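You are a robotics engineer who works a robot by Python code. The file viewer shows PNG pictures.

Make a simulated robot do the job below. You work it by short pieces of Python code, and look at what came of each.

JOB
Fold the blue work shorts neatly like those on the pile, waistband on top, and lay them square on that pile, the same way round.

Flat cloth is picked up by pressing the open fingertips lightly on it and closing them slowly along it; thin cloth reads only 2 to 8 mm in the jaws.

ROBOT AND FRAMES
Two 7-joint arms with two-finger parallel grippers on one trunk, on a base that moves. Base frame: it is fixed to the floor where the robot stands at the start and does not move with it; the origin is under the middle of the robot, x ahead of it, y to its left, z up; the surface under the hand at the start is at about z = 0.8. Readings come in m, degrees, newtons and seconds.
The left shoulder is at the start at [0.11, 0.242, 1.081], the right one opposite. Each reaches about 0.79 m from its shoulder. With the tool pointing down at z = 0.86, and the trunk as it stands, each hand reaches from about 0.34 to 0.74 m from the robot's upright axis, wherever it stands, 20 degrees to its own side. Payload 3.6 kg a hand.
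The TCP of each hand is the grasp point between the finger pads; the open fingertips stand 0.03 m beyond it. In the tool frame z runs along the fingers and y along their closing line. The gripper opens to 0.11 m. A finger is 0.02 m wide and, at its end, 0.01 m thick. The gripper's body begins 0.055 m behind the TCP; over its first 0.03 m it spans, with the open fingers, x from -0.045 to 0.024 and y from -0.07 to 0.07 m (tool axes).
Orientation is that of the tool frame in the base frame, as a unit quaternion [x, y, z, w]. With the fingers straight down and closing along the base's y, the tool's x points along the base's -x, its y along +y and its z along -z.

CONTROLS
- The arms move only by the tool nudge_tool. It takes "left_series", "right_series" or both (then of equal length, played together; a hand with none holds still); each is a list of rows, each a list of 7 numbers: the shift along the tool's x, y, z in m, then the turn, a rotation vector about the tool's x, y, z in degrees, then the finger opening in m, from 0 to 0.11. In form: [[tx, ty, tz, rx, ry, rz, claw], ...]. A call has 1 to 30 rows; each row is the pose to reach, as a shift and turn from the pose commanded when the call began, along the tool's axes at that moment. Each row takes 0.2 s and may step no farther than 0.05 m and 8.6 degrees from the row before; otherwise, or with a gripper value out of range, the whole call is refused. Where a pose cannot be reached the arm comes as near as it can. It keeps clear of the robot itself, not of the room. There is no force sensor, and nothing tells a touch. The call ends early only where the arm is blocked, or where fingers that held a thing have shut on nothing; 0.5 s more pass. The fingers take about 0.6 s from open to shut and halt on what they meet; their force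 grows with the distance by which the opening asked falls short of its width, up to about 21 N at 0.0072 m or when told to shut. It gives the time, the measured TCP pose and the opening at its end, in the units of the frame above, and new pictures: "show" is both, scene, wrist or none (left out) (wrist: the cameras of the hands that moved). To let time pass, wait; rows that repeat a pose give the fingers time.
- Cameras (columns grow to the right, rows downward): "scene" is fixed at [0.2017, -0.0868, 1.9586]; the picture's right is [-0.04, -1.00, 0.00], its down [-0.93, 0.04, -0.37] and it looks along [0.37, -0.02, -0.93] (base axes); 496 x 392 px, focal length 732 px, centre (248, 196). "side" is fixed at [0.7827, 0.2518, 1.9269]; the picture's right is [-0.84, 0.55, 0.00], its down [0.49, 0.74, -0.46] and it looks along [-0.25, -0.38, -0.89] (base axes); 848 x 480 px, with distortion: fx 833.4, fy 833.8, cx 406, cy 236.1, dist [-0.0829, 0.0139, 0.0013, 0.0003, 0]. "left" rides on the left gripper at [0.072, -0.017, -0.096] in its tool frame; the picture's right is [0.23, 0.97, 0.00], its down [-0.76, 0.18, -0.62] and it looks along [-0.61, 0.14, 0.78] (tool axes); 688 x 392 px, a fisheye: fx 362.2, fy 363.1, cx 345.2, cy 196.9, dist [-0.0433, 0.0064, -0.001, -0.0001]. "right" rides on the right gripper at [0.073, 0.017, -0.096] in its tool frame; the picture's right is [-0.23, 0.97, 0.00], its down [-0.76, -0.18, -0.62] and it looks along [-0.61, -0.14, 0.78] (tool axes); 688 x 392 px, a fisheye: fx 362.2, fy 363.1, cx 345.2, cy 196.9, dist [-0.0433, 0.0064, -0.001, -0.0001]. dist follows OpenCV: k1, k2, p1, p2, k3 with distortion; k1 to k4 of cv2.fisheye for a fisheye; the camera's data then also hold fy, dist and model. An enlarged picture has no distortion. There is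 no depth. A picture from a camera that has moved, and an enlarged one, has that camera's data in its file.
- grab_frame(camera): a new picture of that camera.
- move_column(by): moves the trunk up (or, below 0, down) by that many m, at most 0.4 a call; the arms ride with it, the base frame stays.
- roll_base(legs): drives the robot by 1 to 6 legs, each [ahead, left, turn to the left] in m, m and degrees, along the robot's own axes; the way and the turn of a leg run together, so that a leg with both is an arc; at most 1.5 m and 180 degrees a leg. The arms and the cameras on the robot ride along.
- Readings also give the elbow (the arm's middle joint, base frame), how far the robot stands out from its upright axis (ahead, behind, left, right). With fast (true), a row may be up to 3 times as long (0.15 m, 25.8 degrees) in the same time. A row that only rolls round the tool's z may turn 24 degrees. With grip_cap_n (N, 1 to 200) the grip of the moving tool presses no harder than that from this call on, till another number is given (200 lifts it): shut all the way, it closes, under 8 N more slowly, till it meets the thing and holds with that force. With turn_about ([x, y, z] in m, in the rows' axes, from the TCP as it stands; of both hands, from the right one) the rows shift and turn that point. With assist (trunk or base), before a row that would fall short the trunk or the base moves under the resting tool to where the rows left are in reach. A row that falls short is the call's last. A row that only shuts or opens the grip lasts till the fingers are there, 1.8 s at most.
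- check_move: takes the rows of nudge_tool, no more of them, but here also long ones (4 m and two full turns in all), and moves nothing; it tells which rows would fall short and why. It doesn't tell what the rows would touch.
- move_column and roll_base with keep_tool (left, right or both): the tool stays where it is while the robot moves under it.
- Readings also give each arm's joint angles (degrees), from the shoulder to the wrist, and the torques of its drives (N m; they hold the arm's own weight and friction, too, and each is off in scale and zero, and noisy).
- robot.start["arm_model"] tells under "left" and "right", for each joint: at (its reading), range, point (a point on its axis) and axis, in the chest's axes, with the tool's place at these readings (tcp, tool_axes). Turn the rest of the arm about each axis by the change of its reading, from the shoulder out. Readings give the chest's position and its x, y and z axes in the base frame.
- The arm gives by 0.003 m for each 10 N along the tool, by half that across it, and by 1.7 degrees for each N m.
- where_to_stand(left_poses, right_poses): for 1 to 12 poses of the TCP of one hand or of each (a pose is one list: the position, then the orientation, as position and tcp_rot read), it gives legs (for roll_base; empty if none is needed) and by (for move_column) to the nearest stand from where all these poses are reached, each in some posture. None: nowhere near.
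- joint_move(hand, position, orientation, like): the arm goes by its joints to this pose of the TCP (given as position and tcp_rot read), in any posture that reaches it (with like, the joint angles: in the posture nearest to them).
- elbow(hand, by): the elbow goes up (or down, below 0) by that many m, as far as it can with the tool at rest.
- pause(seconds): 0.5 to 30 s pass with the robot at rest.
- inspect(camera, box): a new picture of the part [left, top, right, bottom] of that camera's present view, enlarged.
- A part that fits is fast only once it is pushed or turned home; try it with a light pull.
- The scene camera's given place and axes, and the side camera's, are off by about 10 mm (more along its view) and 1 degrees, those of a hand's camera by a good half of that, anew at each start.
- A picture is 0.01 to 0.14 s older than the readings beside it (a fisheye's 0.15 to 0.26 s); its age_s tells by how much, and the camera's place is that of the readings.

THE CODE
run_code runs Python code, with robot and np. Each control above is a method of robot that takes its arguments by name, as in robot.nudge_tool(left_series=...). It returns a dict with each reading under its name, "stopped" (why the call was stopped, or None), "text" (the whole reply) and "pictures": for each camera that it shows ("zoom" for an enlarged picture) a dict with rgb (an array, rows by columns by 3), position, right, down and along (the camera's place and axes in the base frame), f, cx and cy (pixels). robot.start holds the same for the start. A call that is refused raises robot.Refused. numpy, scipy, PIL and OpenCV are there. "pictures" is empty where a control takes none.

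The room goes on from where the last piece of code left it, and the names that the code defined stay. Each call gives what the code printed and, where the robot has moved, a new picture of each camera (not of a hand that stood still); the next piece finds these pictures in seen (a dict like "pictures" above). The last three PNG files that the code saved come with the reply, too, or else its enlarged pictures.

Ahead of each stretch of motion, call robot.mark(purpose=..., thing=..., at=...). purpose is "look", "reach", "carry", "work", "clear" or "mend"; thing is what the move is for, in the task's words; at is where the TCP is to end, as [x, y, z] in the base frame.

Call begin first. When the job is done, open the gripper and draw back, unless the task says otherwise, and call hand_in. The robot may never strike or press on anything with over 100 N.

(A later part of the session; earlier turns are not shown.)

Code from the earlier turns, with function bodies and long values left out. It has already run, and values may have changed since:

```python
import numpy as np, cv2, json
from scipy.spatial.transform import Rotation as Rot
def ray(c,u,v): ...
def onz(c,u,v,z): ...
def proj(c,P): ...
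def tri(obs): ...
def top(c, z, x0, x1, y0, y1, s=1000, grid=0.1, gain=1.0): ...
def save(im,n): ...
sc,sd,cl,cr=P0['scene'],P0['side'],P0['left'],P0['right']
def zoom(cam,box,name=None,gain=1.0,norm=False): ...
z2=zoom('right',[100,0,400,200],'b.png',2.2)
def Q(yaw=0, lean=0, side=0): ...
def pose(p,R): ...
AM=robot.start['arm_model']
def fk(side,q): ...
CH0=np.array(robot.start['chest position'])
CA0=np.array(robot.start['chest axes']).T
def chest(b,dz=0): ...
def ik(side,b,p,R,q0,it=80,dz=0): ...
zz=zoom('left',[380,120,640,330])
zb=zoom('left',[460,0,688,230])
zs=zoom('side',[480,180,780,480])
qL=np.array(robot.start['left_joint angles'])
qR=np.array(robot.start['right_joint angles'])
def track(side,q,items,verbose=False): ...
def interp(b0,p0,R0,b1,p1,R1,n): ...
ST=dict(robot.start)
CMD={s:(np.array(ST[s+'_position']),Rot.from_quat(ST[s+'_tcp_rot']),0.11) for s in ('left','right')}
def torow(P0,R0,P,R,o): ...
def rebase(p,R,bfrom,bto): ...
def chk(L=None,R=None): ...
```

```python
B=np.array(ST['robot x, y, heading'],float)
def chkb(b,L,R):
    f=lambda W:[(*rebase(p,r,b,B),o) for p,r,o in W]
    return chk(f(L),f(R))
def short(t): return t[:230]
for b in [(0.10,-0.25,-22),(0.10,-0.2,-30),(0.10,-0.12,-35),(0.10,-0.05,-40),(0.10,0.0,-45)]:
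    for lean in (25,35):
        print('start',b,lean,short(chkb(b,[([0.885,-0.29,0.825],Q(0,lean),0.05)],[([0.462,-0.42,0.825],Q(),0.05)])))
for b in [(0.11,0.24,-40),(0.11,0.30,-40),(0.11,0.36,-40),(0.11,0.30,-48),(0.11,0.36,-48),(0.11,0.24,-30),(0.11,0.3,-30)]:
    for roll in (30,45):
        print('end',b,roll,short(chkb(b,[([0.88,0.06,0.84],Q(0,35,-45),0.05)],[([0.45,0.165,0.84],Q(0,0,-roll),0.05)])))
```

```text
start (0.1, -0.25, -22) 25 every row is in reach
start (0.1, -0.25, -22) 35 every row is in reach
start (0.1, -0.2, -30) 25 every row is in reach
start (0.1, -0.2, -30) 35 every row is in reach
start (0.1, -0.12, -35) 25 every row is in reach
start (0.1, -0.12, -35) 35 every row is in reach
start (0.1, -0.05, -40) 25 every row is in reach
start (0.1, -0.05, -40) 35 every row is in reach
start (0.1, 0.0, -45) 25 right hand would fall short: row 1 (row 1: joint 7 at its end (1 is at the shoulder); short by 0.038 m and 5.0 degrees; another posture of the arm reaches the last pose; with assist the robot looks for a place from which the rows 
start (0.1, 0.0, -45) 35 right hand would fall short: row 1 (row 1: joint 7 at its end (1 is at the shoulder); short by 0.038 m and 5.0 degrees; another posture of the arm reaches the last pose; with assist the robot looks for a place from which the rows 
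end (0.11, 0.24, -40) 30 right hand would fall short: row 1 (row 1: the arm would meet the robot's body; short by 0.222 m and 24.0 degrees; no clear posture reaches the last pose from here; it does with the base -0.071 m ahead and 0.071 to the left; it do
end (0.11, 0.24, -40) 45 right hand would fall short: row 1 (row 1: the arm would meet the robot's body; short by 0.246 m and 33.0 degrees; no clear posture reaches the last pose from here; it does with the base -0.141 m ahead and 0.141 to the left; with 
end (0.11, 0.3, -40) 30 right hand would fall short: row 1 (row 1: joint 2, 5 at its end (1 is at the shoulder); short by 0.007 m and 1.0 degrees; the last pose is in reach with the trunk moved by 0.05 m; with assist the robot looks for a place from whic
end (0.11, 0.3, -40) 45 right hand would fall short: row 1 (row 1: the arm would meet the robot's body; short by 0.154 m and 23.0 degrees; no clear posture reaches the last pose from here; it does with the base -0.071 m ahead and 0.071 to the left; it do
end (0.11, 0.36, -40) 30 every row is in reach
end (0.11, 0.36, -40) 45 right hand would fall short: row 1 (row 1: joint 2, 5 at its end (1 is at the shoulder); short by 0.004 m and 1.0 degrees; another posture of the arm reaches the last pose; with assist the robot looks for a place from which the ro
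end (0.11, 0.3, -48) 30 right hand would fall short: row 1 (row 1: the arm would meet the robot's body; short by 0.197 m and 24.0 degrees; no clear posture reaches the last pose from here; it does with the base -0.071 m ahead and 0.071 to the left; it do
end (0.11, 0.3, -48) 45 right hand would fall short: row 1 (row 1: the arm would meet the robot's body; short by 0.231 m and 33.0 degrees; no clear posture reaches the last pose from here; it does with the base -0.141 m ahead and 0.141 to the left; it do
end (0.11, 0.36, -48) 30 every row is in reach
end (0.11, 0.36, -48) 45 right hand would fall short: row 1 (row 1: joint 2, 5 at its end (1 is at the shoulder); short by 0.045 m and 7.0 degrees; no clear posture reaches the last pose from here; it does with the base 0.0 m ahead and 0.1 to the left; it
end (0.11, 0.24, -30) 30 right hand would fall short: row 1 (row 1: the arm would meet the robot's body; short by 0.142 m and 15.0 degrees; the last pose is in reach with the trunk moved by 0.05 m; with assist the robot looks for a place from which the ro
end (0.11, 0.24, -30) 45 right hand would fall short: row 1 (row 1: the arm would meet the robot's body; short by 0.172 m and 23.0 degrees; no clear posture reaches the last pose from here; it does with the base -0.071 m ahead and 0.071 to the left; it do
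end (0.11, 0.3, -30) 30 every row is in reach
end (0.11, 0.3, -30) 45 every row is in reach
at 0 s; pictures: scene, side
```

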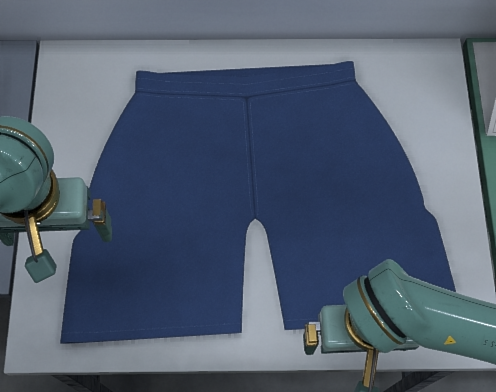

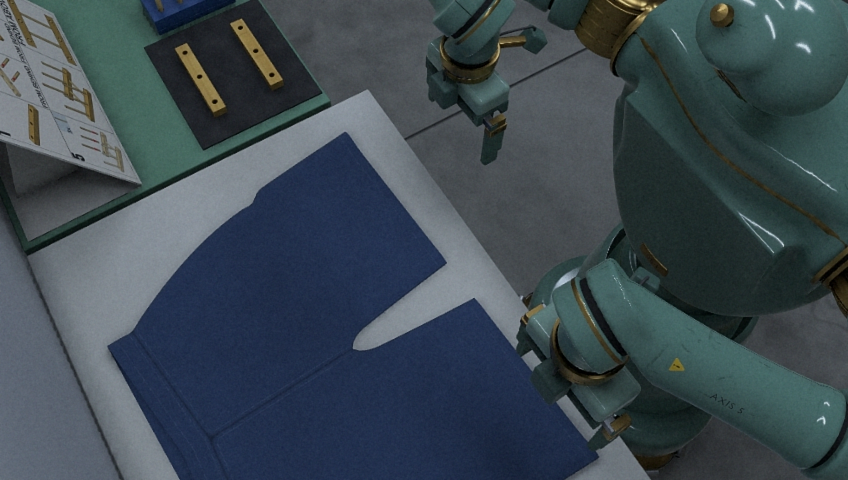

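```python
zr=zoom('right',[0,0,230,230],'a.png',1.8)
for n,(u,v,z) in dict(a=(88,97,0),).items(): print(onz(cr,u,v,z))
b0=(0.10,-0.10,-35)
print(chkb(b0,[([0.885,-0.29,0.825],Q(0,30),0.05),([0.885,-0.20,0.96],Q(0,38,-20),0.05)],[([0.462,-0.42,0.825],Q(),0.05),([0.462,-0.22,1.08],Q(0,0,-10),0.05)]))
for b1 in [(0.11,0.28,-35),(0.11,0.31,-35),(0.11,0.31,-31),(0.12,0.30,-31)]:
    print(b1,chkb(b1,[([0.88,-0.03,0.96],Q(0,45,-40),0.05),([0.88,0.06,0.84],Q(0,35,-45),0.05)],[([0.455,-0.05,1.08],Q(0,0,-10),0.05),([0.45,0.165,0.84],Q(0,0,-40),0.05)])[:300])
```

```text
[ 0.42813568 -1.34059087  0.        ]
every row is in reach
(0.11, 0.28, -35) right hand would fall short: row 1, 2 (row 1: joint 7 at its end (1 is at the shoulder); short by 0.021 m and 4.0 degrees; no clear posture reaches the last pose from here; it does with the base -0.071 m ahead and 0.071 to the left; it does with the tool turned by [12.0, 9.0, 0.0] degrees about the 
(0.11, 0.31, -35) right hand would fall short: row 1, 2 (row 1: joint 7 at its end (1 is at the shoulder); short by 0.039 m and 7.0 degrees; another posture of the arm reaches the last pose; with assist the robot looks for a place from which the rows are in reach)
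(0.11, 0.31, -31) right hand would fall short: row 1 (row 1: joint 7 at its end (1 is at the shoulder); short by 0.028 m and 7.0 degrees; another posture of the arm reaches the last pose; with assist the robot looks for a place from which the rows are in reach)
(0.12, 0.3, -31) right hand would fall short: row 1 (row 1: joint 7 at its end (1 is at the shoulder); short by 0.018 m and 4.0 degrees; another posture of the arm reaches the last pose; with assist the robot looks for a place from which the rows are in reach)
at 0 s; pictures: scene, side, a.png
```

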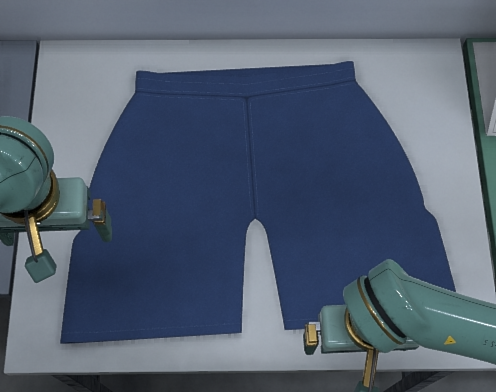

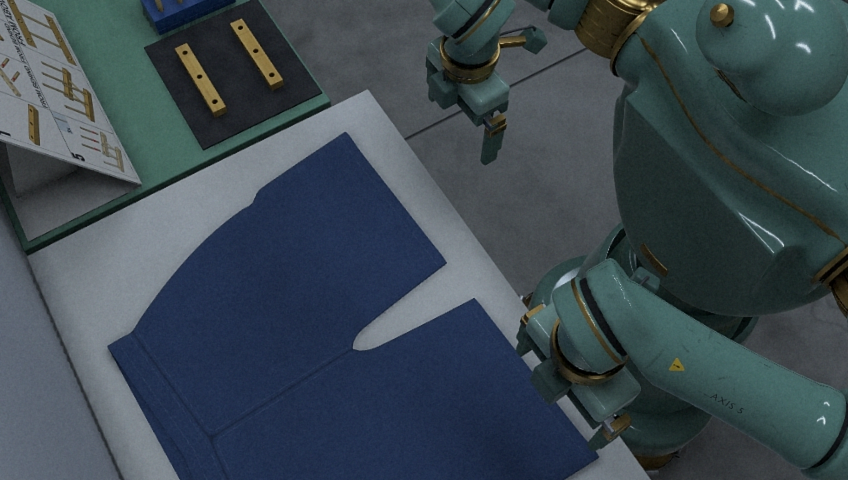

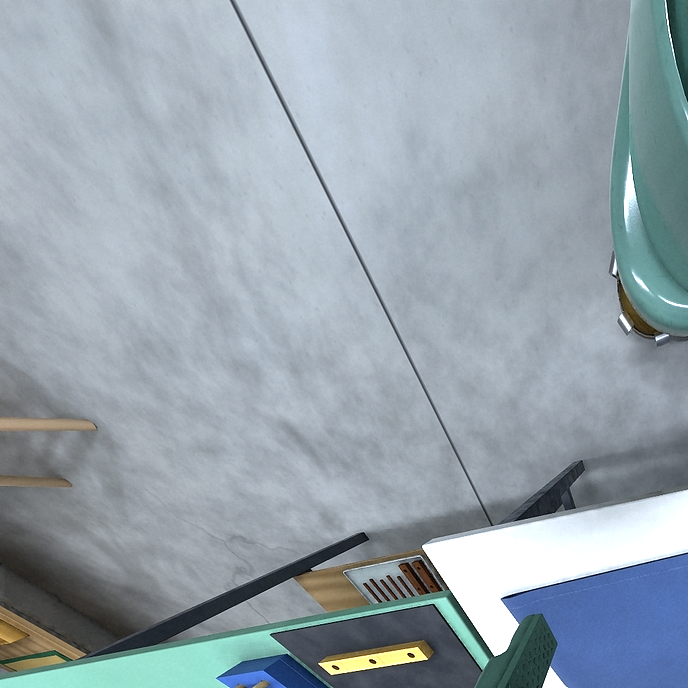

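```python
def QQ(yaw,lean,roll):
    # yaw and lean first, then roll about base x (fingers toward -y for roll>0)
    return Rot.from_euler('x',-roll,degrees=True)*Q(yaw,lean,0)
b0=(0.10,-0.11,-33);b1=(0.11,0.31,-33)
for yaw,lean,roll in [(0,0,10),(-15,0,10),(-15,0,25),(0,15,25),(-15,15,25),(-15,15,10),(-25,10,20)]:
    q,w,o=track('right',qR,interp(b0,(0.462,-0.42,0.825),Q(),b0,(0.462,-0.22,1.08),QQ(yaw,lean,roll),4))
    q2,w2,o2=track('right',q,interp(b0,(0.462,-0.22,1.08),QQ(yaw,lean,roll),b1,(0.455,-0.05,1.08),QQ(yaw,lean,roll),4))
    print(yaw,lean,roll,q.round(),round(w,3),q2.round(),round(w2,3))
    print('   A',chkb(b0,[([0.885,-0.29,0.825],Q(0,30),0.05),([0.885,-0.20,0.96],QQ(0,45,30),0.05)],[([0.462,-0.42,0.825],Q(),0.05),([0.462,-0.22,1.08],QQ(yaw,lean,roll),0.05)])[:130])
    print('   C',chkb(b1,[([0.88,-0.03,0.96],QQ(0,45,40),0.05),([0.88,0.06,0.84],QQ(0,35,45),0.05)],[([0.455,-0.05,1.08],QQ(yaw,lean,roll),0.05),([0.45,0.165,0.84],QQ(0,0,40),0.05)])[:130])
```

```text
0 0 10 [ 144.  -10.  -91.   86.  -93.  115. -157.] 0.0 [ 151.   23. -115.  100.  -90.  105. -171.] 0.05
   A every row is in reach
   C right hand would fall short: row 1 (row 1: joint 7 at its end (1 is at the shoulder); short by 0.03 m and 7.0 degrees; another pos
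-15 0 10 [ 143.  -10.  -90.   86.  -96.  117. -142.] 0.0 [ 148.   24. -111.  100.  -95.  109. -166.] 0.0
   A every row is in reach
   C every row is in reach
-15 0 25 [ 149.  -18.  -95.   81. -103.  128. -150.] 0.0 [ 153.   17. -115.  103. -101.  111. -162.] 0.0
   A every row is in reach
   C every row is in reach
0 15 25 [ 151.  -14.  -92.   94. -106.  115. -151.] 0.0 [ 156.   24. -114.  115. -105.   96. -165.] 0.0
   A every row is in reach
   C every row is in reach
-15 15 25 [ 150.  -16.  -91.   93. -112.  122. -140.] 0.0 [ 151.   23. -109.  115. -114.  106. -151.] 0.0
   A every row is in reach
   C every row is in reach
-15 15 10 [ 144.   -8.  -87.   97. -106.  111. -131.] 0.0 [ 147.   30. -105.  112. -104.  100. -153.] 0.0
   A every row is in reach
   C every row is in reach
-25 10 20 [ 148.  -15.  -91.   89. -108.  122. -132.] 0.0 [ 148.   23. -107.  110. -111.  111. -147.] 0.0
   A every row is in reach
   C every row is in reach
at 0 s; pictures: scene, side
```

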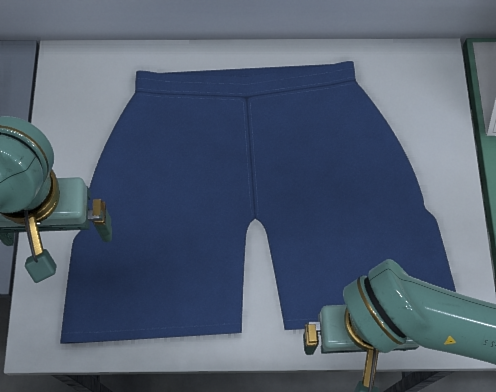

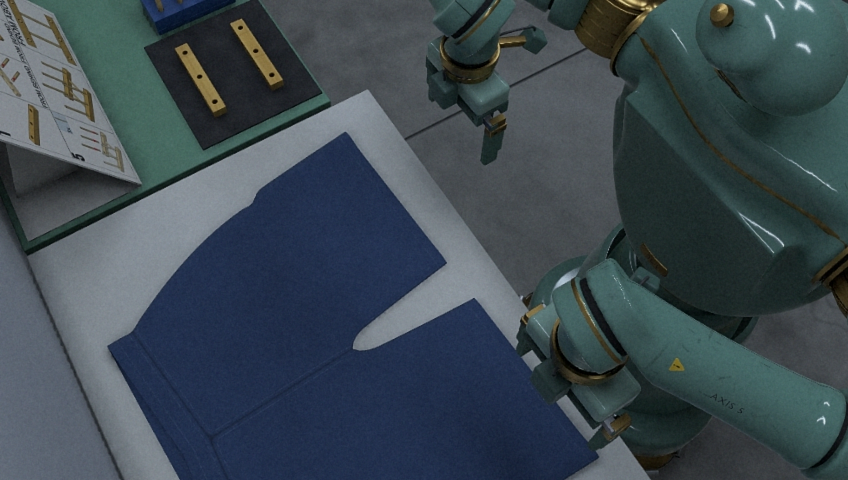

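```python
def upd(r,reset=()):
    global ST,B
    ST=dict(r); B=np.array(r['robot x, y, heading'],float)
    for s in reset:
        CMD[s]=(np.array(r[s+'_position']),Rot.from_quat(r[s+'_tcp_rot']),CMD[s][2])
def brief(r):
    print('t',r['t'],'stopped',r['stopped'],'base',r['robot x, y, heading'],'chest',r['chest position'])
    for s in ('left','right'):
        print(' ',s,r[s+'_position'],'open',r[s+'_opening'],'q',r[s+'_joint angles'],'tau',r[s+'_joint torques'])
def leg_to(b,frm=None):
    frm=B if frm is None else frm
    th=np.radians(b[2]-frm[2]); d=Rot.from_euler('z',-frm[2],degrees=True).apply([b[0]-frm[0],b[1]-frm[1],0])
    if abs(th)>1e-4:
        d=Rot.from_euler('z',-th/2).apply(d)*(th/2)/np.sin(th/2)
    return [float(d[0]),float(d[1]),float(np.degrees(th))]
robot.mark(purpose='reach',thing='blue work shorts: right waist and hem corners',at=[0.885,-0.29,0.83])
print(leg_to(b0))
r=robot.roll_base(legs=[leg_to(b0)]);upd(r,('left','right'));brief(r)
```

```text
[0.12973153752833838, -0.07662573824822091, -33.1]
t 2.7 stopped None base [0.1021, -0.1089, -33.2] chest [0.1778, -0.1597, 1.0864]
  left [0.5977, -0.2744, 1.1134] open 0.1102 q [141.4, 28.6, -100.6, 89.9, 163.3, -121.4, 102.3] tau [13.0, -0.36, 7.0, -3.97, 0.15, 0.03, 0.19]
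  right [0.2749, -0.5094, 1.0415] open 0.1102 q [119.7, 60.3, -72.2, 132.7, -114.0, 136.6, -153.7] tau [10.65, -2.19, 4.76, -2.81, 0.11, -0.03, 0.09]
at 3 s; pictures: scene, right, left, side
```

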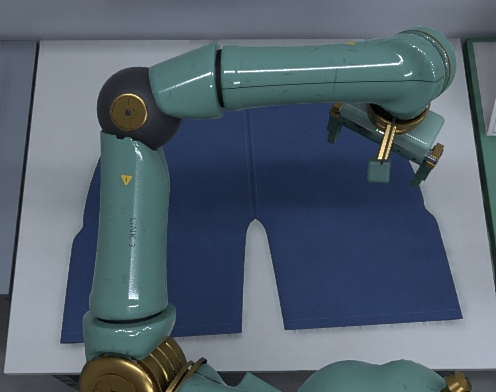

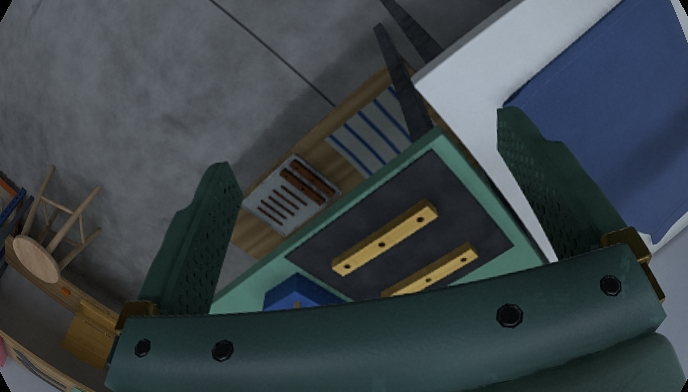

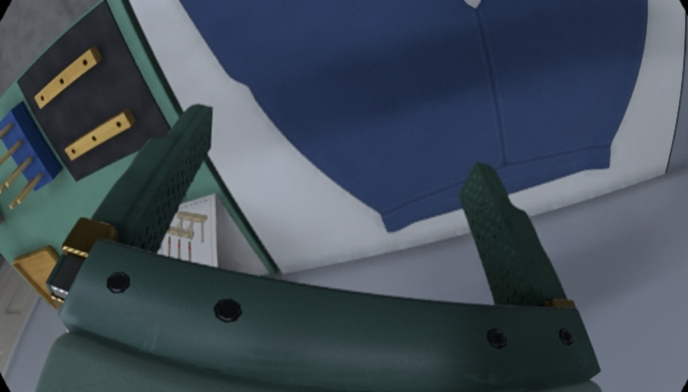

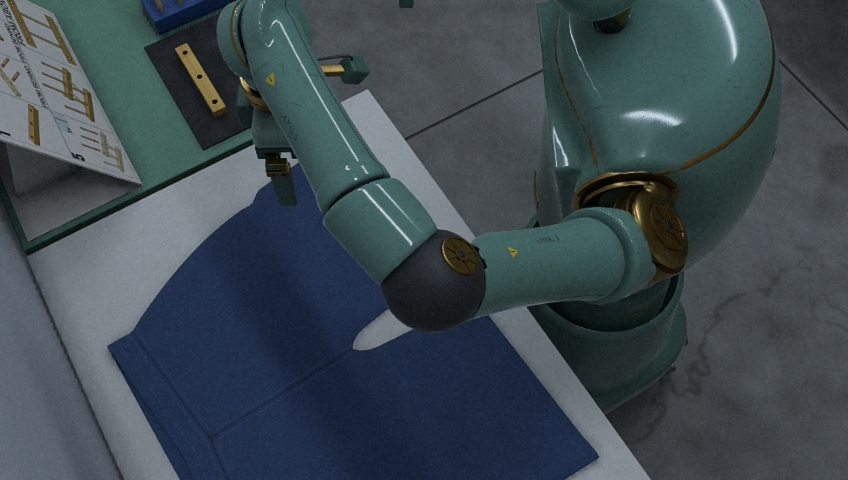

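```python
P1=dict(seen)
cl1,cr1=P1['left'],P1['right']
print('waist L',tri([(cl,257,260),(cl1,609,168)]))
print('waist R',tri([(sc,353,61),(sd,108,346),(cl1,389,232)]),onz(cl1,389,232,0.8))
print('hem R',tri([(cr,187,146),(cr1,503,104)]),onz(P1['scene'],463,319,0.8))
print('table corner',tri([(cr,125,98),(cr1,413,82)]))
def path(s,wps,vmax=0.04,wmax=7.5,n=None):
    # smooth path through waypoints (p,R,o) from the commanded pose; returns a sampler and a row count
    pts=[CMD[s]]+[(np.array(p,float),R,o) for p,R,o in wps]
    seg=[max(np.linalg.norm(b[0]-a[0])/vmax,np.degrees((a[1].inv()*b[1]).magnitude())/wmax,1e-3) for a,b in zip(pts[:-1],pts[1:])]
    return pts,np.array(seg)
def sample(pts,seg,n,ease=True):
    T=np.r_[0,np.cumsum(seg)];out=[]
    for k in range(1,n+1):
        u=k/n
        if ease: u=0.6*u+0.4*(3*u*u-2*u**3)
        t=u*T[-1];i=min(np.searchsorted(T,t,side='left')-1,len(seg)-1);i=max(i,0);f=(t-T[i])/seg[i]
        a,b=pts[i],pts[i+1]
        out.append((a[0]+(b[0]-a[0])*f,a[1]*Rot.from_rotvec((a[1].inv()*b[1]).as_rotvec()*f),a[2]+(b[2]-a[2])*f))
    return out
def plan(L=None,R=None,vmax=0.035,wmax=6.5,n=None,ease=True):
    D={s:path(s,W,vmax,wmax) for s,W in (('left',L),('right',R)) if W}
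    if len(D)==2 and len(L)==len(R):
        seg=np.maximum(D['left'][1],D['right'][1]);D={s:(D[s][0],seg) for s in D}
    if n is None: n=int(np.ceil(max(d[1].sum() for d in D.values())))
    return {s:sample(*D[s],n,ease) for s in D}
def rows(S): return {s+'_series':[torow(CMD[s][0],CMD[s][1],*w) for w in S[s]] for s in S}
def run(S,check=True,**kw):
    R_=rows(S)
    if check:
        t=robot.check_move(**R_)['text']
        if 'every row is in reach' not in t:
            print('NOT RUN:',t);return None
    r=robot.nudge_tool(**R_,**kw)
    for s in S: CMD[s]=S[s][-1]
    upd(r,tuple(S) if r['stopped'] else ())
    brief(r)
    for s in S: print('  err',s,((np.array(r[s+'_position'])-S[s][-1][0])*1000).round(1),round(np.degrees((S[s][-1][1].inv()*Rot.from_quat(r[s+'_tcp_rot'])).magnitude()),2))
    if r['stopped']: print(r['text'])
    return r
def go(L=None,R=None,vmax=0.035,wmax=6.5,n=None,ease=True,**kw): return run(plan(L,R,vmax,wmax,n,ease),**kw)
r=go(L=[([0.80,-0.288,0.96],Q(-10,22),0.07),([0.875,-0.290,0.88],Q(0,30),0.048)],R=[([0.42,-0.44,0.97],Q(-12,0),0.07),([0.463,-0.422,0.88],Q(0,0),0.048)])
```

```text
waist L (array([0.91887544, 0.07660681, 0.8101959 ]), [0.0032391801981984355, 0.003239180198198376])
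waist R (array([ 0.91937335, -0.31449495,  0.80505564]), [0.0064126628998196515, 0.0031996509703164687, 0.0033031963905894887]) [ 0.92830572 -0.31739608  0.8       ]
hem R (array([ 0.43385155, -0.43992593,  0.81023927]), [0.0007020287848657237, 0.0007020287848658456]) [ 0.4323305  -0.44061595  0.8       ]
table corner (array([ 0.35462625, -0.49743816,  0.80087285]), [0.00034636067902011367, 0.0003463606790201159])
t 6.0 stopped None base [0.102, -0.1087, -33.1] chest [0.178, -0.1595, 1.0852]
  left [0.8746, -0.2901, 0.8803] open 0.0479 q [107.2, 23.6, -103.6, 55.7, 93.9, -82.3, 95.2] tau [19.1, 0.38, 6.29, -1.99, -0.29, -0.05, 0.24]
  right [0.4626, -0.4216, 0.8804] open 0.0479 q [102.0, 24.8, -88.7, 107.2, -128.1, 110.8, -166.7] tau [15.74, -0.15, 6.73, -0.01, 0.13, 0.0, 0.13]
  err left [-0.4 -0.1  0.3] 0.12
  err right [-0.4  0.4  0.4] 0.11
at 6 s; pictures: scene, right, left, side
```

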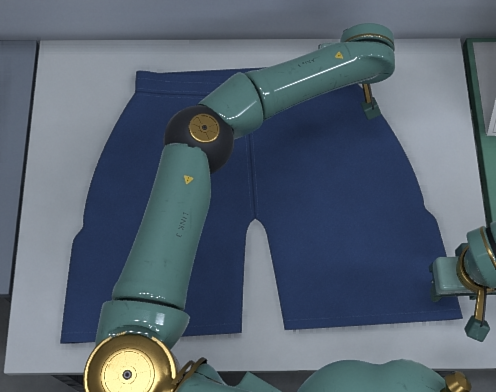

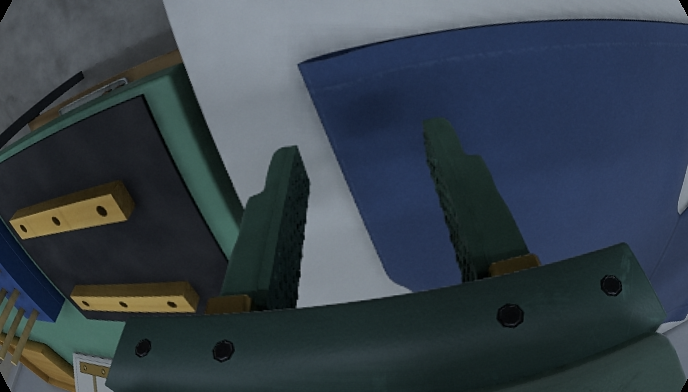

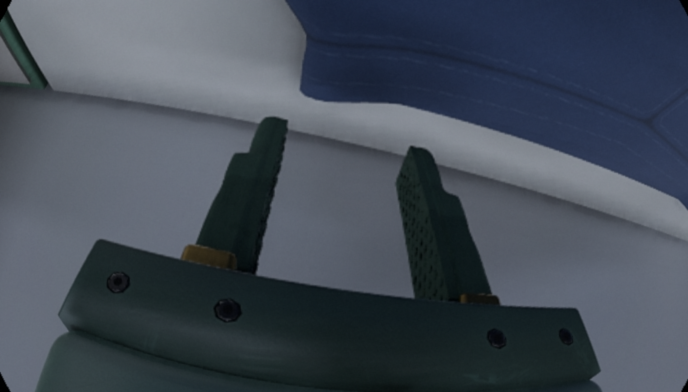

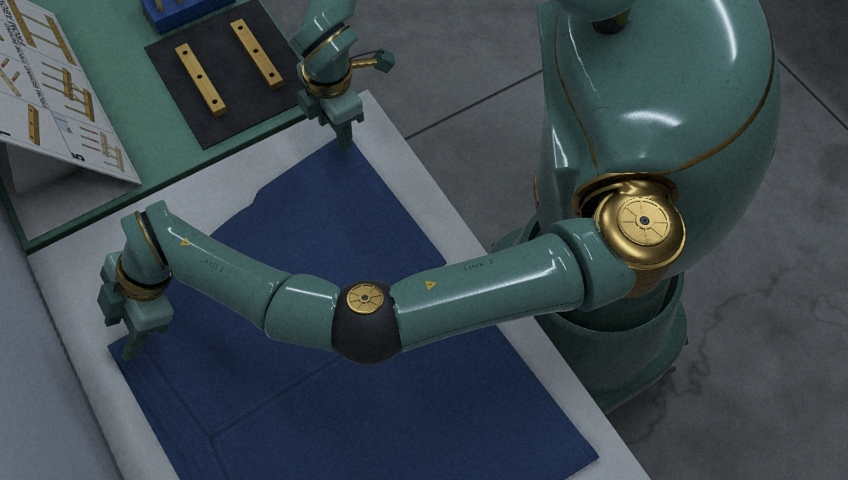

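```python
P2=dict(seen);cl2,cr2=P2['left'],P2['right']
def tippts(s,r=None):
    r=r or ST;P=np.array(r[s+'_position']);R=Rot.from_quat(r[s+'_tcp_rot']);h=r[s+'_opening']/2
    return np.array([P+R.apply([x,sg*(h+y),0.03]) for sg in (-1,1) for x,y in ((0.01,0),(0.01,0.01),(-0.01,0.01),(-0.01,0))])
def ztip(s,box,name,gain=1.8,extra=()):
    z=zoom(s,box);im=np.clip(z['rgb']*gain,0,255).astype(np.uint8).copy()
    for u,v in proj(z,tippts(s)): cv2.circle(im,(int(round(u)),int(round(v))),2,(255,0,0),-1)
    for p in extra:
        u,v=proj(z,np.array(p));cv2.circle(im,(int(round(u)),int(round(v))),2,(255,255,0),-1)
    save(im,name);return z
zl=ztip('left',[240,0,460,220],'a.png');zr=ztip('right',[250,10,470,230],'b.png')
print('hem R',tri([(cr,187,146),(cr1,503,104),(cr2,298,64)]),tri([(cr,187,146),(cr2,298,64)]))
print('waist R',tri([(cl1,389,232),(cl2,301,93)]))
print('waist R low',tri([(cl1,382,213),(cl2,307,37)]))
print('seam',tri([(cl1,505,164),(cl2,651,121)]))
print('green corner',tri([(cr1,435,150),(cr2,142,95),(cr,128,155)]))
```

```text
hem R (array([ 0.43447623, -0.43908584,  0.80990579]), [0.0013743003117743444, 0.0010437887345290785, 0.0018973902658712162]) (array([ 0.4330363 , -0.43704385,  0.81354321]), [0.001340128811643423, 0.0013401288116434817])
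waist R (array([ 0.91344869, -0.31378622,  0.81413638]), [0.0013496353067712398, 0.0013496353067710641])
waist R low (array([ 0.87379261, -0.31440958,  0.81286244]), [0.00047652667978093213, 0.00047652667978076224])
seam (array([ 0.84710799, -0.12319715,  0.81414021]), [0.000917605019497785, 0.0009176050194978399])
green corner (array([ 0.42397603, -0.52877088,  0.80909833]), [0.002975665743013796, 0.0017324893750519435, 0.0028541803516285882])
at 6 s; pictures: a.png, b.png
```

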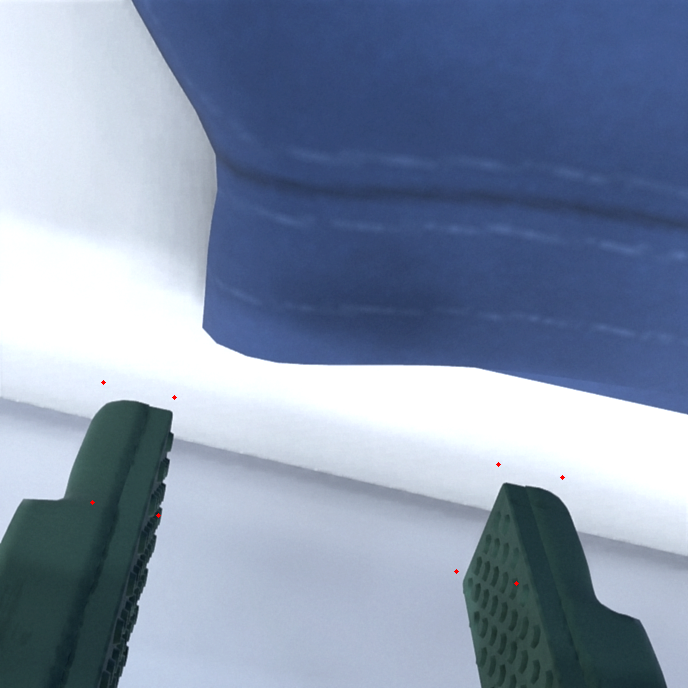

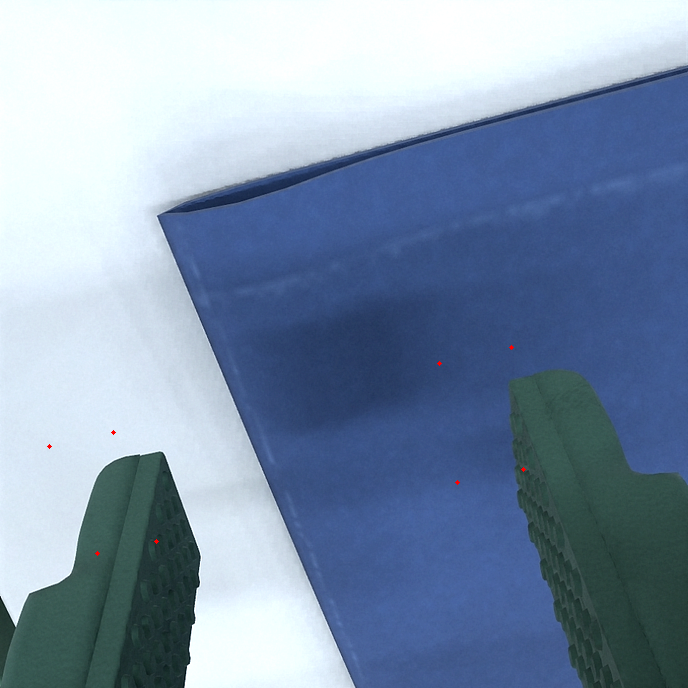

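```python
from scipy.optimize import least_squares
def toolR(c,s):
    # tool axes recovered from the camera's told axes
    A={'left':np.array([[0.23,0.97,0],[-0.76,0.18,-0.62],[-0.61,0.14,0.78]]),'right':np.array([[-0.23,0.97,0],[-0.76,-0.18,-0.62],[-0.61,-0.14,0.78]])}[s]
    M=np.array([c['right'],c['down'],c['along']]).T@A
    U,_,V=np.linalg.svd(M);return U@V
OFF={}
def fix(c,s,off=None):
    d=dict(c);d['position']=np.array(c['position'])+toolR(c,s)@(OFF[s] if off is None else off);return d
obs={'right':[(zr,ST,(0.01,-1),(162,452)),(zr,ST,(-0.01,-1),(201,556)),(zr,ST,(0.01,1),(510,380)),
              (cr,robot.start,(0.01,-1),(228,162)),(cr,robot.start,(-0.01,-1),(243,197)),(cr,robot.start,(0.01,1),(498,108))],
     'left':[(zl,ST,(0.01,-1),(171,411)),(zl,ST,(0.01,1),(505,484)),(zl,ST,(-0.01,1),(463,583)),
             (cl,robot.start,(0.01,-1),(212,107)),(cl,robot.start,(0.01,1),(475,163)),(cl,robot.start,(-0.01,1),(460,199))]}
for s in obs:
    def res(o):
        e=[]
        for c,r,(x,sg),uv in obs[s]:
            P=np.array(r[s+'_position'])+Rot.from_quat(r[s+'_tcp_rot']).apply([x*0.92,sg*(r[s+'_opening']/2+0.0004),0.03])
            e+=list((proj(fix(c,s,o),P)-uv)/c['f']*140)
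        return e
    f=least_squares(res,np.zeros(3));OFF[s]=f.x;print(s,(f.x*1000).round(1),np.round(f.fun,1))
L_=lambda c:fix(c,'left');R_=lambda c:fix(c,'right')
print('hem R',tri([(R_(cr),187,146),(R_(cr1),503,104),(R_(zr),157,215)]))
print('table corner',tri([(R_(cr),125,98),(R_(cr1),413,82)]))
print('waist R',tri([(L_(cl1),389,232),(L_(zl),203,328)]))
print('waist R low',tri([(L_(cl1),382,213),(L_(zl),216,158)]))
print('seam',tri([(L_(cl1),505,164),(L_(cl2),651,121)]))
print('crotch',tri([(L_(cl),136,80),(L_(cl1),475,7),(R_(cr),479,215)]))
print('table far corner R',tri([(L_(cl1),283,274),(L_(cl2),52,91)]))
for uv in [(157,215),(250,430),(355,686),(400,147),(686,70)]: print(onz(R_(zr),*uv,0.804).round(4))
```

```text
right [ 1.3 -8.1  5.1] [ 0.3 -0.  -0.  -0.4 -0.3 -0.  -0.4  0.3  0.2 -0.1  0.3  0.2]
left [ 1.4 -0.6  1.9] [ 0.1  0.9 -0.6  0.1 -0.1 -0.  -0.3  0.5  0.8 -0.3  0.2 -1.4]
hem R (array([ 0.43220028, -0.44657207,  0.80424782]), [0.0014108592201534879, 0.002103239290365121, 0.002138963330675118])
table corner (array([ 0.35125189, -0.50413637,  0.79604262]), [0.0017854593867667739, 0.0017854593867667266])
waist R (array([ 0.91787728, -0.31489341,  0.80652633]), [0.0008677174022729053, 0.0008677174022729583])
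waist R low (array([ 0.8785213 , -0.31545188,  0.80435118]), [8.6717048278286e-05, 8.671704827834615e-05])
seam (array([ 0.84725332, -0.12233805,  0.81067414]), [0.0006128217745177941, 0.0006128217745176142])
crotch (array([ 0.62423039, -0.12546891,  0.79202431]), [0.0009319777315089573, 0.00401646710646246, 0.0032971775570811673])
table far corner R (array([ 0.97110176, -0.52782525,  0.7923905 ]), [0.000311365996038312, 0.0003113659960382204])
[ 0.4344 -0.446   0.804 ]
[ 0.4773 -0.4412  0.804 ]
[ 0.5495 -0.4344  0.804 ]
[ 0.4331 -0.4046  0.804 ]
[ 0.4322 -0.3599  0.804 ]
at 6 s; pictures: none, as the robot has not moved
```

```python
robot.mark(purpose='reach',thing='blue work shorts: right waist and hem corners',at=[0.887,-0.286,0.83])
r=go(L=[([0.886,-0.286,0.85],Q(0,30),0.048),([0.887,-0.286,0.835],Q(0,30),0.048)],R=[([0.456,-0.415,0.85],Q(-5,0),0.048),([0.456,-0.415,0.834],Q(-5,0),0.048)],vmax=0.012)
def taus(n=8):
    T=[robot.grab_frame(camera='scene') for _ in range(n)]
    return T
g=robot.grab_frame(camera='scene');print(g.keys())
zl=zoom('left',[240,40,460,260],'a.png',1.8);zr=zoom('right',[250,30,470,250],'b.png',1.8)
```

```text
t 7.4 stopped None base [0.102, -0.1087, -33.1] chest [0.1776, -0.1593, 1.0853]
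  left [0.8863, -0.2863, 0.8362] open 0.0482 q [101.9, 21.5, -103.2, 48.9, 90.2, -76.4, 90.9] tau [18.22, -0.18, 5.63, -1.89, -0.21, 0.16, 0.19]
  right [0.4554, -0.4145, 0.8349] open 0.0482 q [96.5, 24.8, -90.8, 108.4, -132.5, 106.8, -158.4] tau [14.42, 0.18, 6.24, 0.54, 0.0, -0.12, 0.14]
  err left [-0.7 -0.3  1.2] 0.26
  err right [-0.6  0.5  0.9] 0.32
dict_keys(['stopped', 'text', 'taken', 'pictures'])
at 7 s; pictures: scene, right, left, side, a.png, b.png
```

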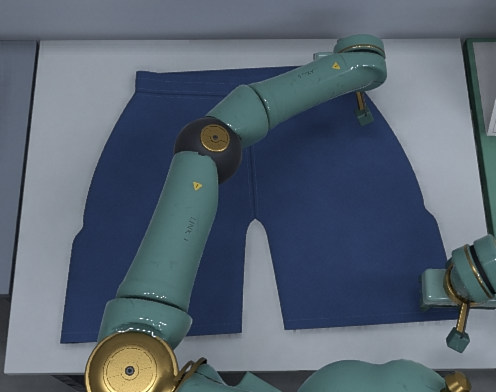

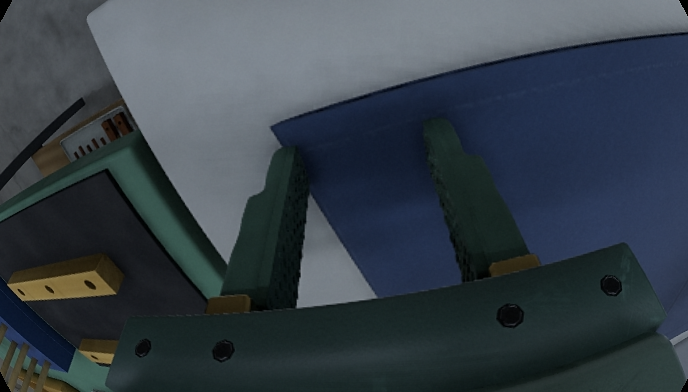

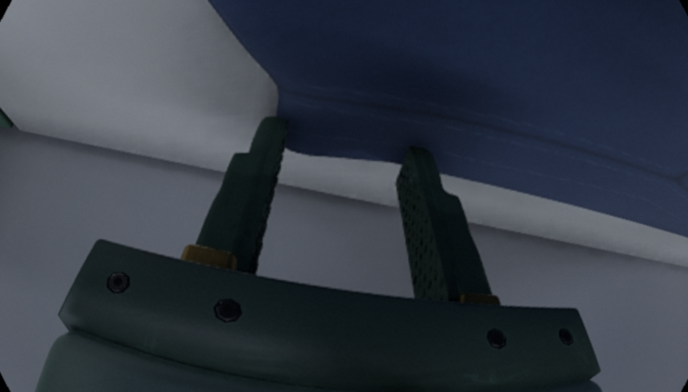

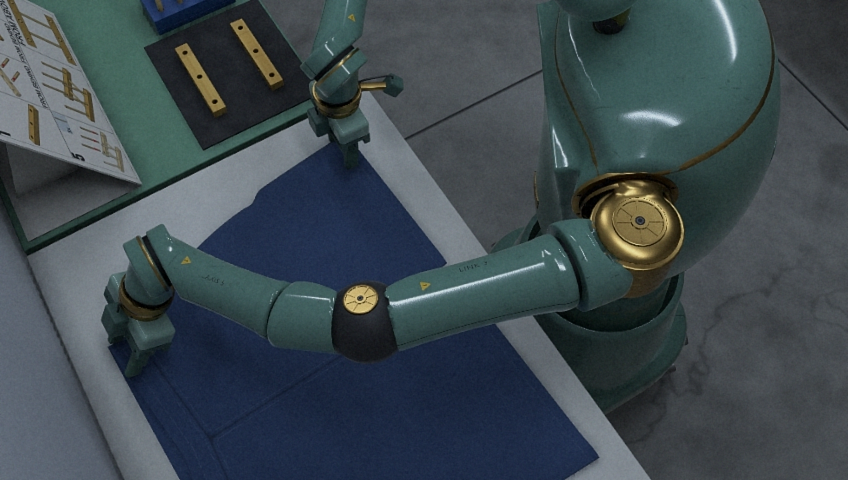

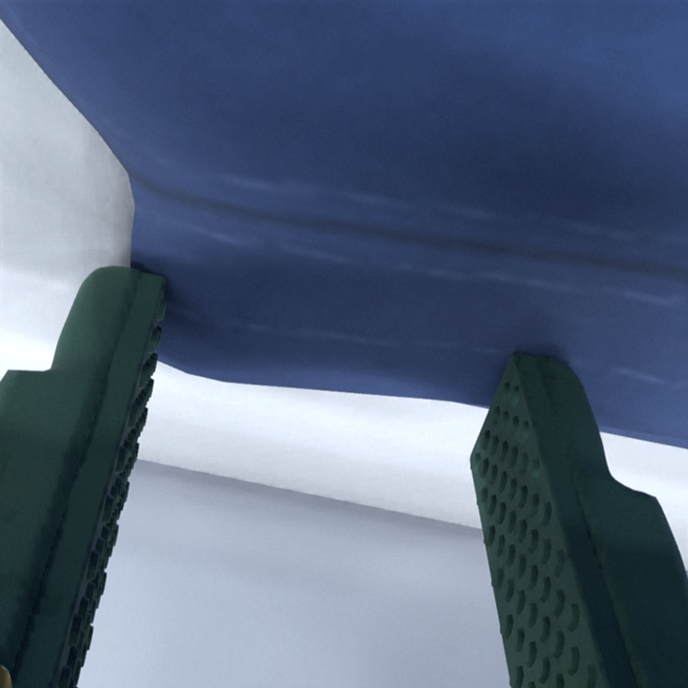

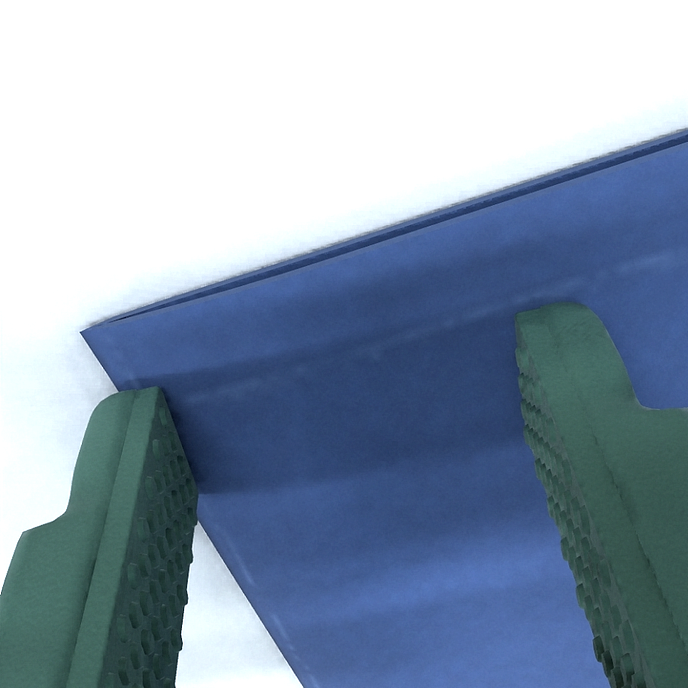

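```python
r=go(L=[([0.887,-0.286,0.832],Q(0,30),0.048)],R=[([0.456,-0.415,0.831],Q(-5,0),0.048)],n=1)
zl=zoom('left',[240,40,460,260],'a.png',1.8);zr=zoom('right',[250,30,470,250],'b.png',1.8)
```

```text
t 7.8 stopped None base [0.102, -0.1087, -33.1] chest [0.1774, -0.1591, 1.0856]
  left [0.8863, -0.2864, 0.8354] open 0.0482 q [101.7, 21.3, -103.1, 48.6, 90.1, -76.2, 90.7] tau [16.43, -0.72, 5.37, -2.0, -0.03, 0.37, 0.23]
  right [0.4555, -0.4141, 0.8339] open 0.0482 q [96.3, 24.8, -90.9, 108.4, -132.6, 106.6, -158.4] tau [13.29, -0.35, 5.12, -0.08, -0.05, -0.13, 0.09]
  err left [-0.7 -0.4  3.4] 0.26
  err right [-0.5  0.9  2.9] 0.45
at 8 s; pictures: scene, side, a.png, b.png
```

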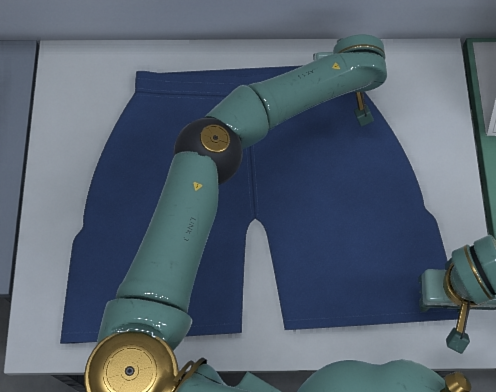

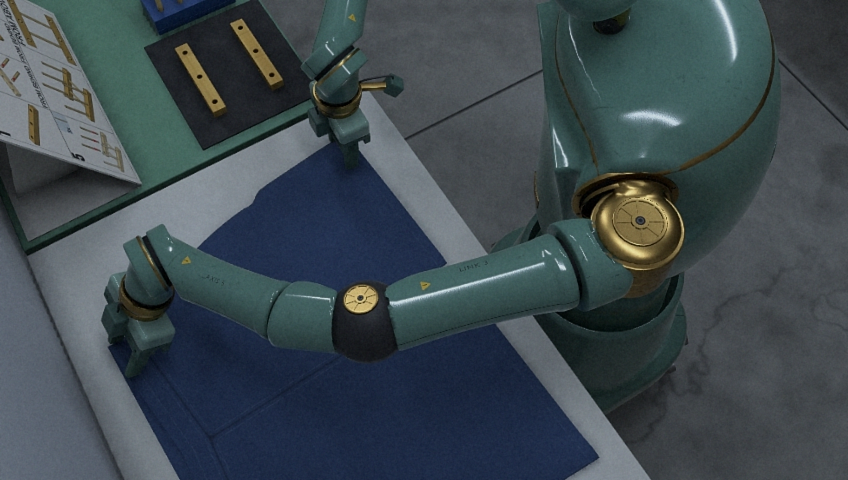

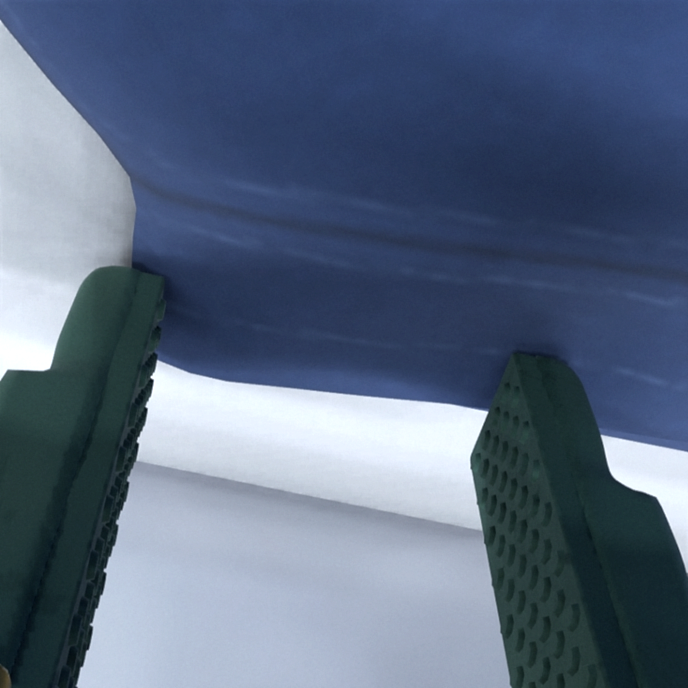

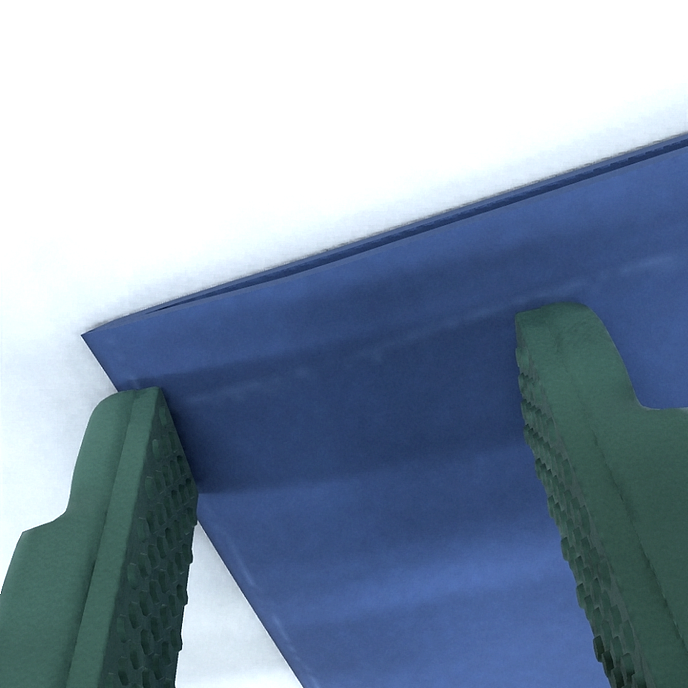

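```python
def pinch_rows(s,sign,o_end=0.013,step=0.0045,keep=0.9):
    P,R,o=CMD[s]; ax=R.apply([0,1,0])*sign; ax[2]=0
    n=int(np.ceil((o-o_end)/step)); W=[]
    for k in range(1,n+1):
        ok=o+(o_end-o)*k/n; W.append((P+ax*(o-ok)/2*keep,R,ok))
    Pe=W[-1][0]+ax*0.002*keep
    W+= [(Pe,R,0.0),(Pe,R,0.0),(Pe,R,0.0)]
    return W
robot.mark(purpose='work',thing='blue work shorts: pinch the right waist and hem corners',at=[0.887,-0.268,0.832])
r=run({'left':pinch_rows('left',1),'right':pinch_rows('right',1)})
zl=zoom('left',[240,40,460,260],'a.png',1.8);zr=zoom('right',[250,30,470,250],'b.png',1.8)
```

```text
t 10.1 stopped None base [0.102, -0.1087, -33.2] chest [0.1774, -0.1594, 1.0854]
  left [0.8851, -0.27, 0.8354] open 0.0061 q [102.2, 25.7, -103.4, 54.8, 88.7, -76.0, 92.9] tau [14.9, 1.77, 4.38, -2.13, -0.08, -0.34, 0.22]
  right [0.4568, -0.398, 0.8342] open 0.005 q [96.4, 22.3, -91.1, 108.4, -133.0, 107.1, -156.0] tau [12.24, -0.54, 4.46, 0.83, 0.41, -0.1, 0.1]
  err left [-1.9 -1.6  3.4] 0.28
  err right [-0.7 -0.5  3.2] 0.35
at 10 s; pictures: scene, right, left, side, a.png, b.png
```

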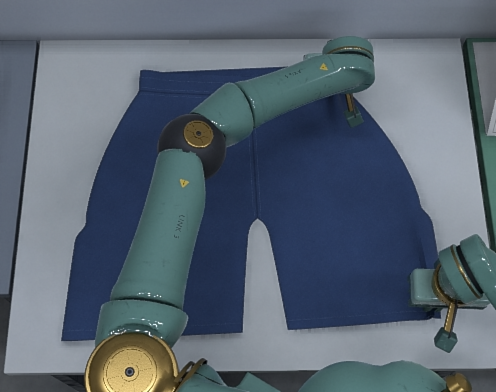

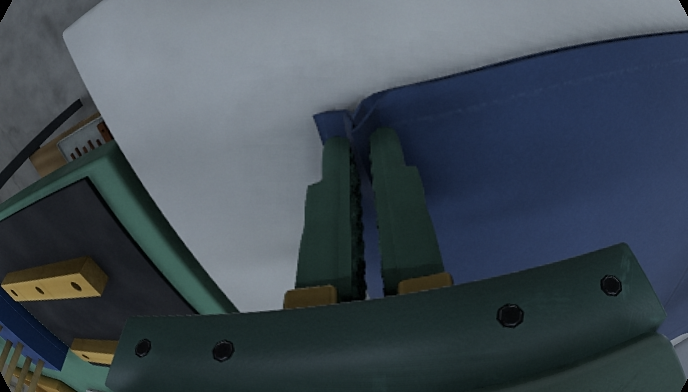

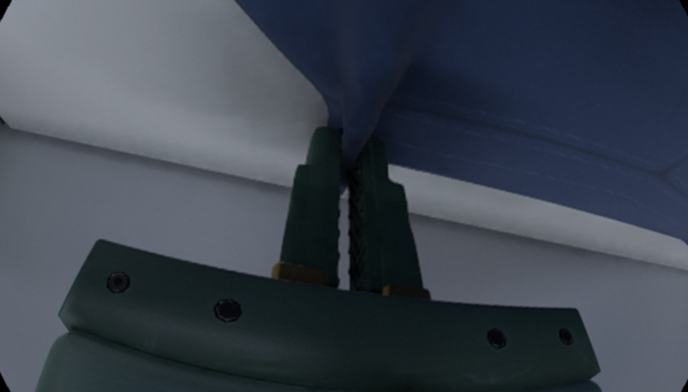

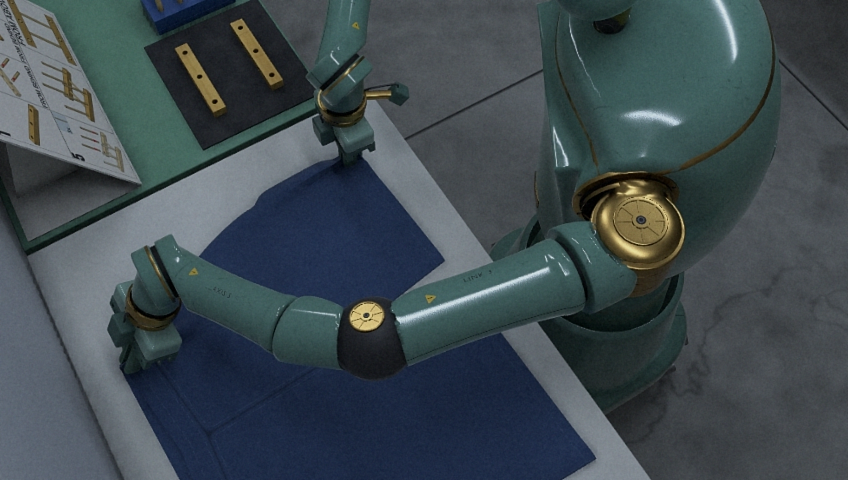

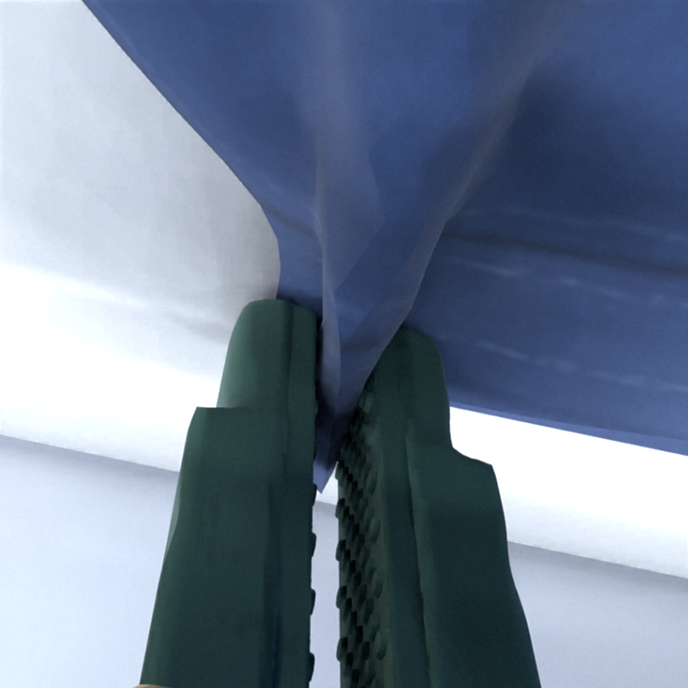

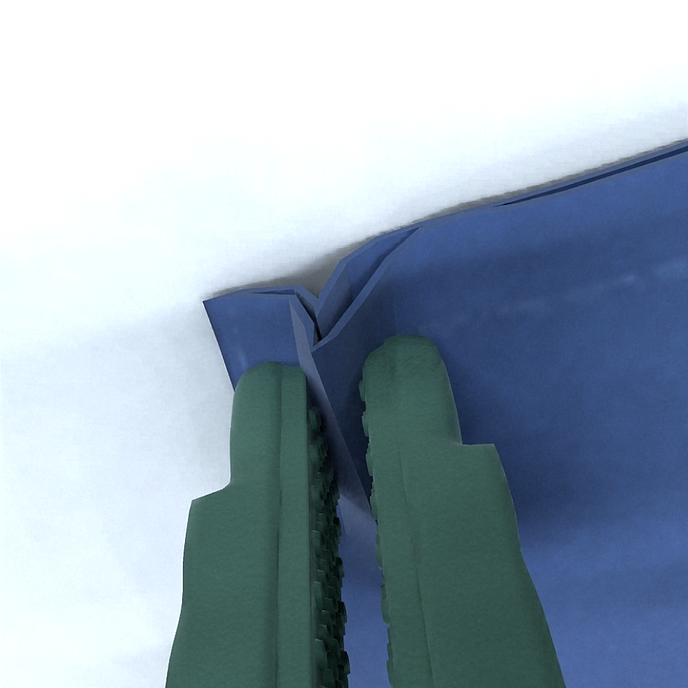

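```python
def T(tip,R,o=0.0): return (np.array(tip)-R.apply([0,0,0.03]),R,o)
LA=[T([0.900,-0.255,0.845],QQ(0,32,5)),T([0.899,-0.222,0.892],QQ(0,37,18)),T([0.897,-0.185,0.925],QQ(0,43,36))]
RA=[T([0.457,-0.360,0.875],QQ(-8,3,2)),T([0.457,-0.285,0.970],QQ(-12,9,8)),T([0.457,-0.200,1.045],QQ(-15,15,15))]
S=plan(LA,RA,vmax=0.025,wmax=4)
print(len(S['left']),robot.check_move(**rows(S))['text'])
b1=(0.11,0.31,-33)
LC=[T([0.897,-0.055,0.925],QQ(0,43,36)),T([0.896,-0.01,0.875],QQ(0,38,44)),T([0.895,0.023,0.822],QQ(0,32,50))]
RC=[T([0.457,-0.07,1.045],QQ(-15,15,15)),T([0.452,0.04,0.94],QQ(-8,10,32)),T([0.447,0.135,0.82],QQ(0,5,45))]
print(chkb(b1,LC,RC))
```

```text
13 every row is in reach
every row is in reach
at 10 s; pictures: scene, side
```

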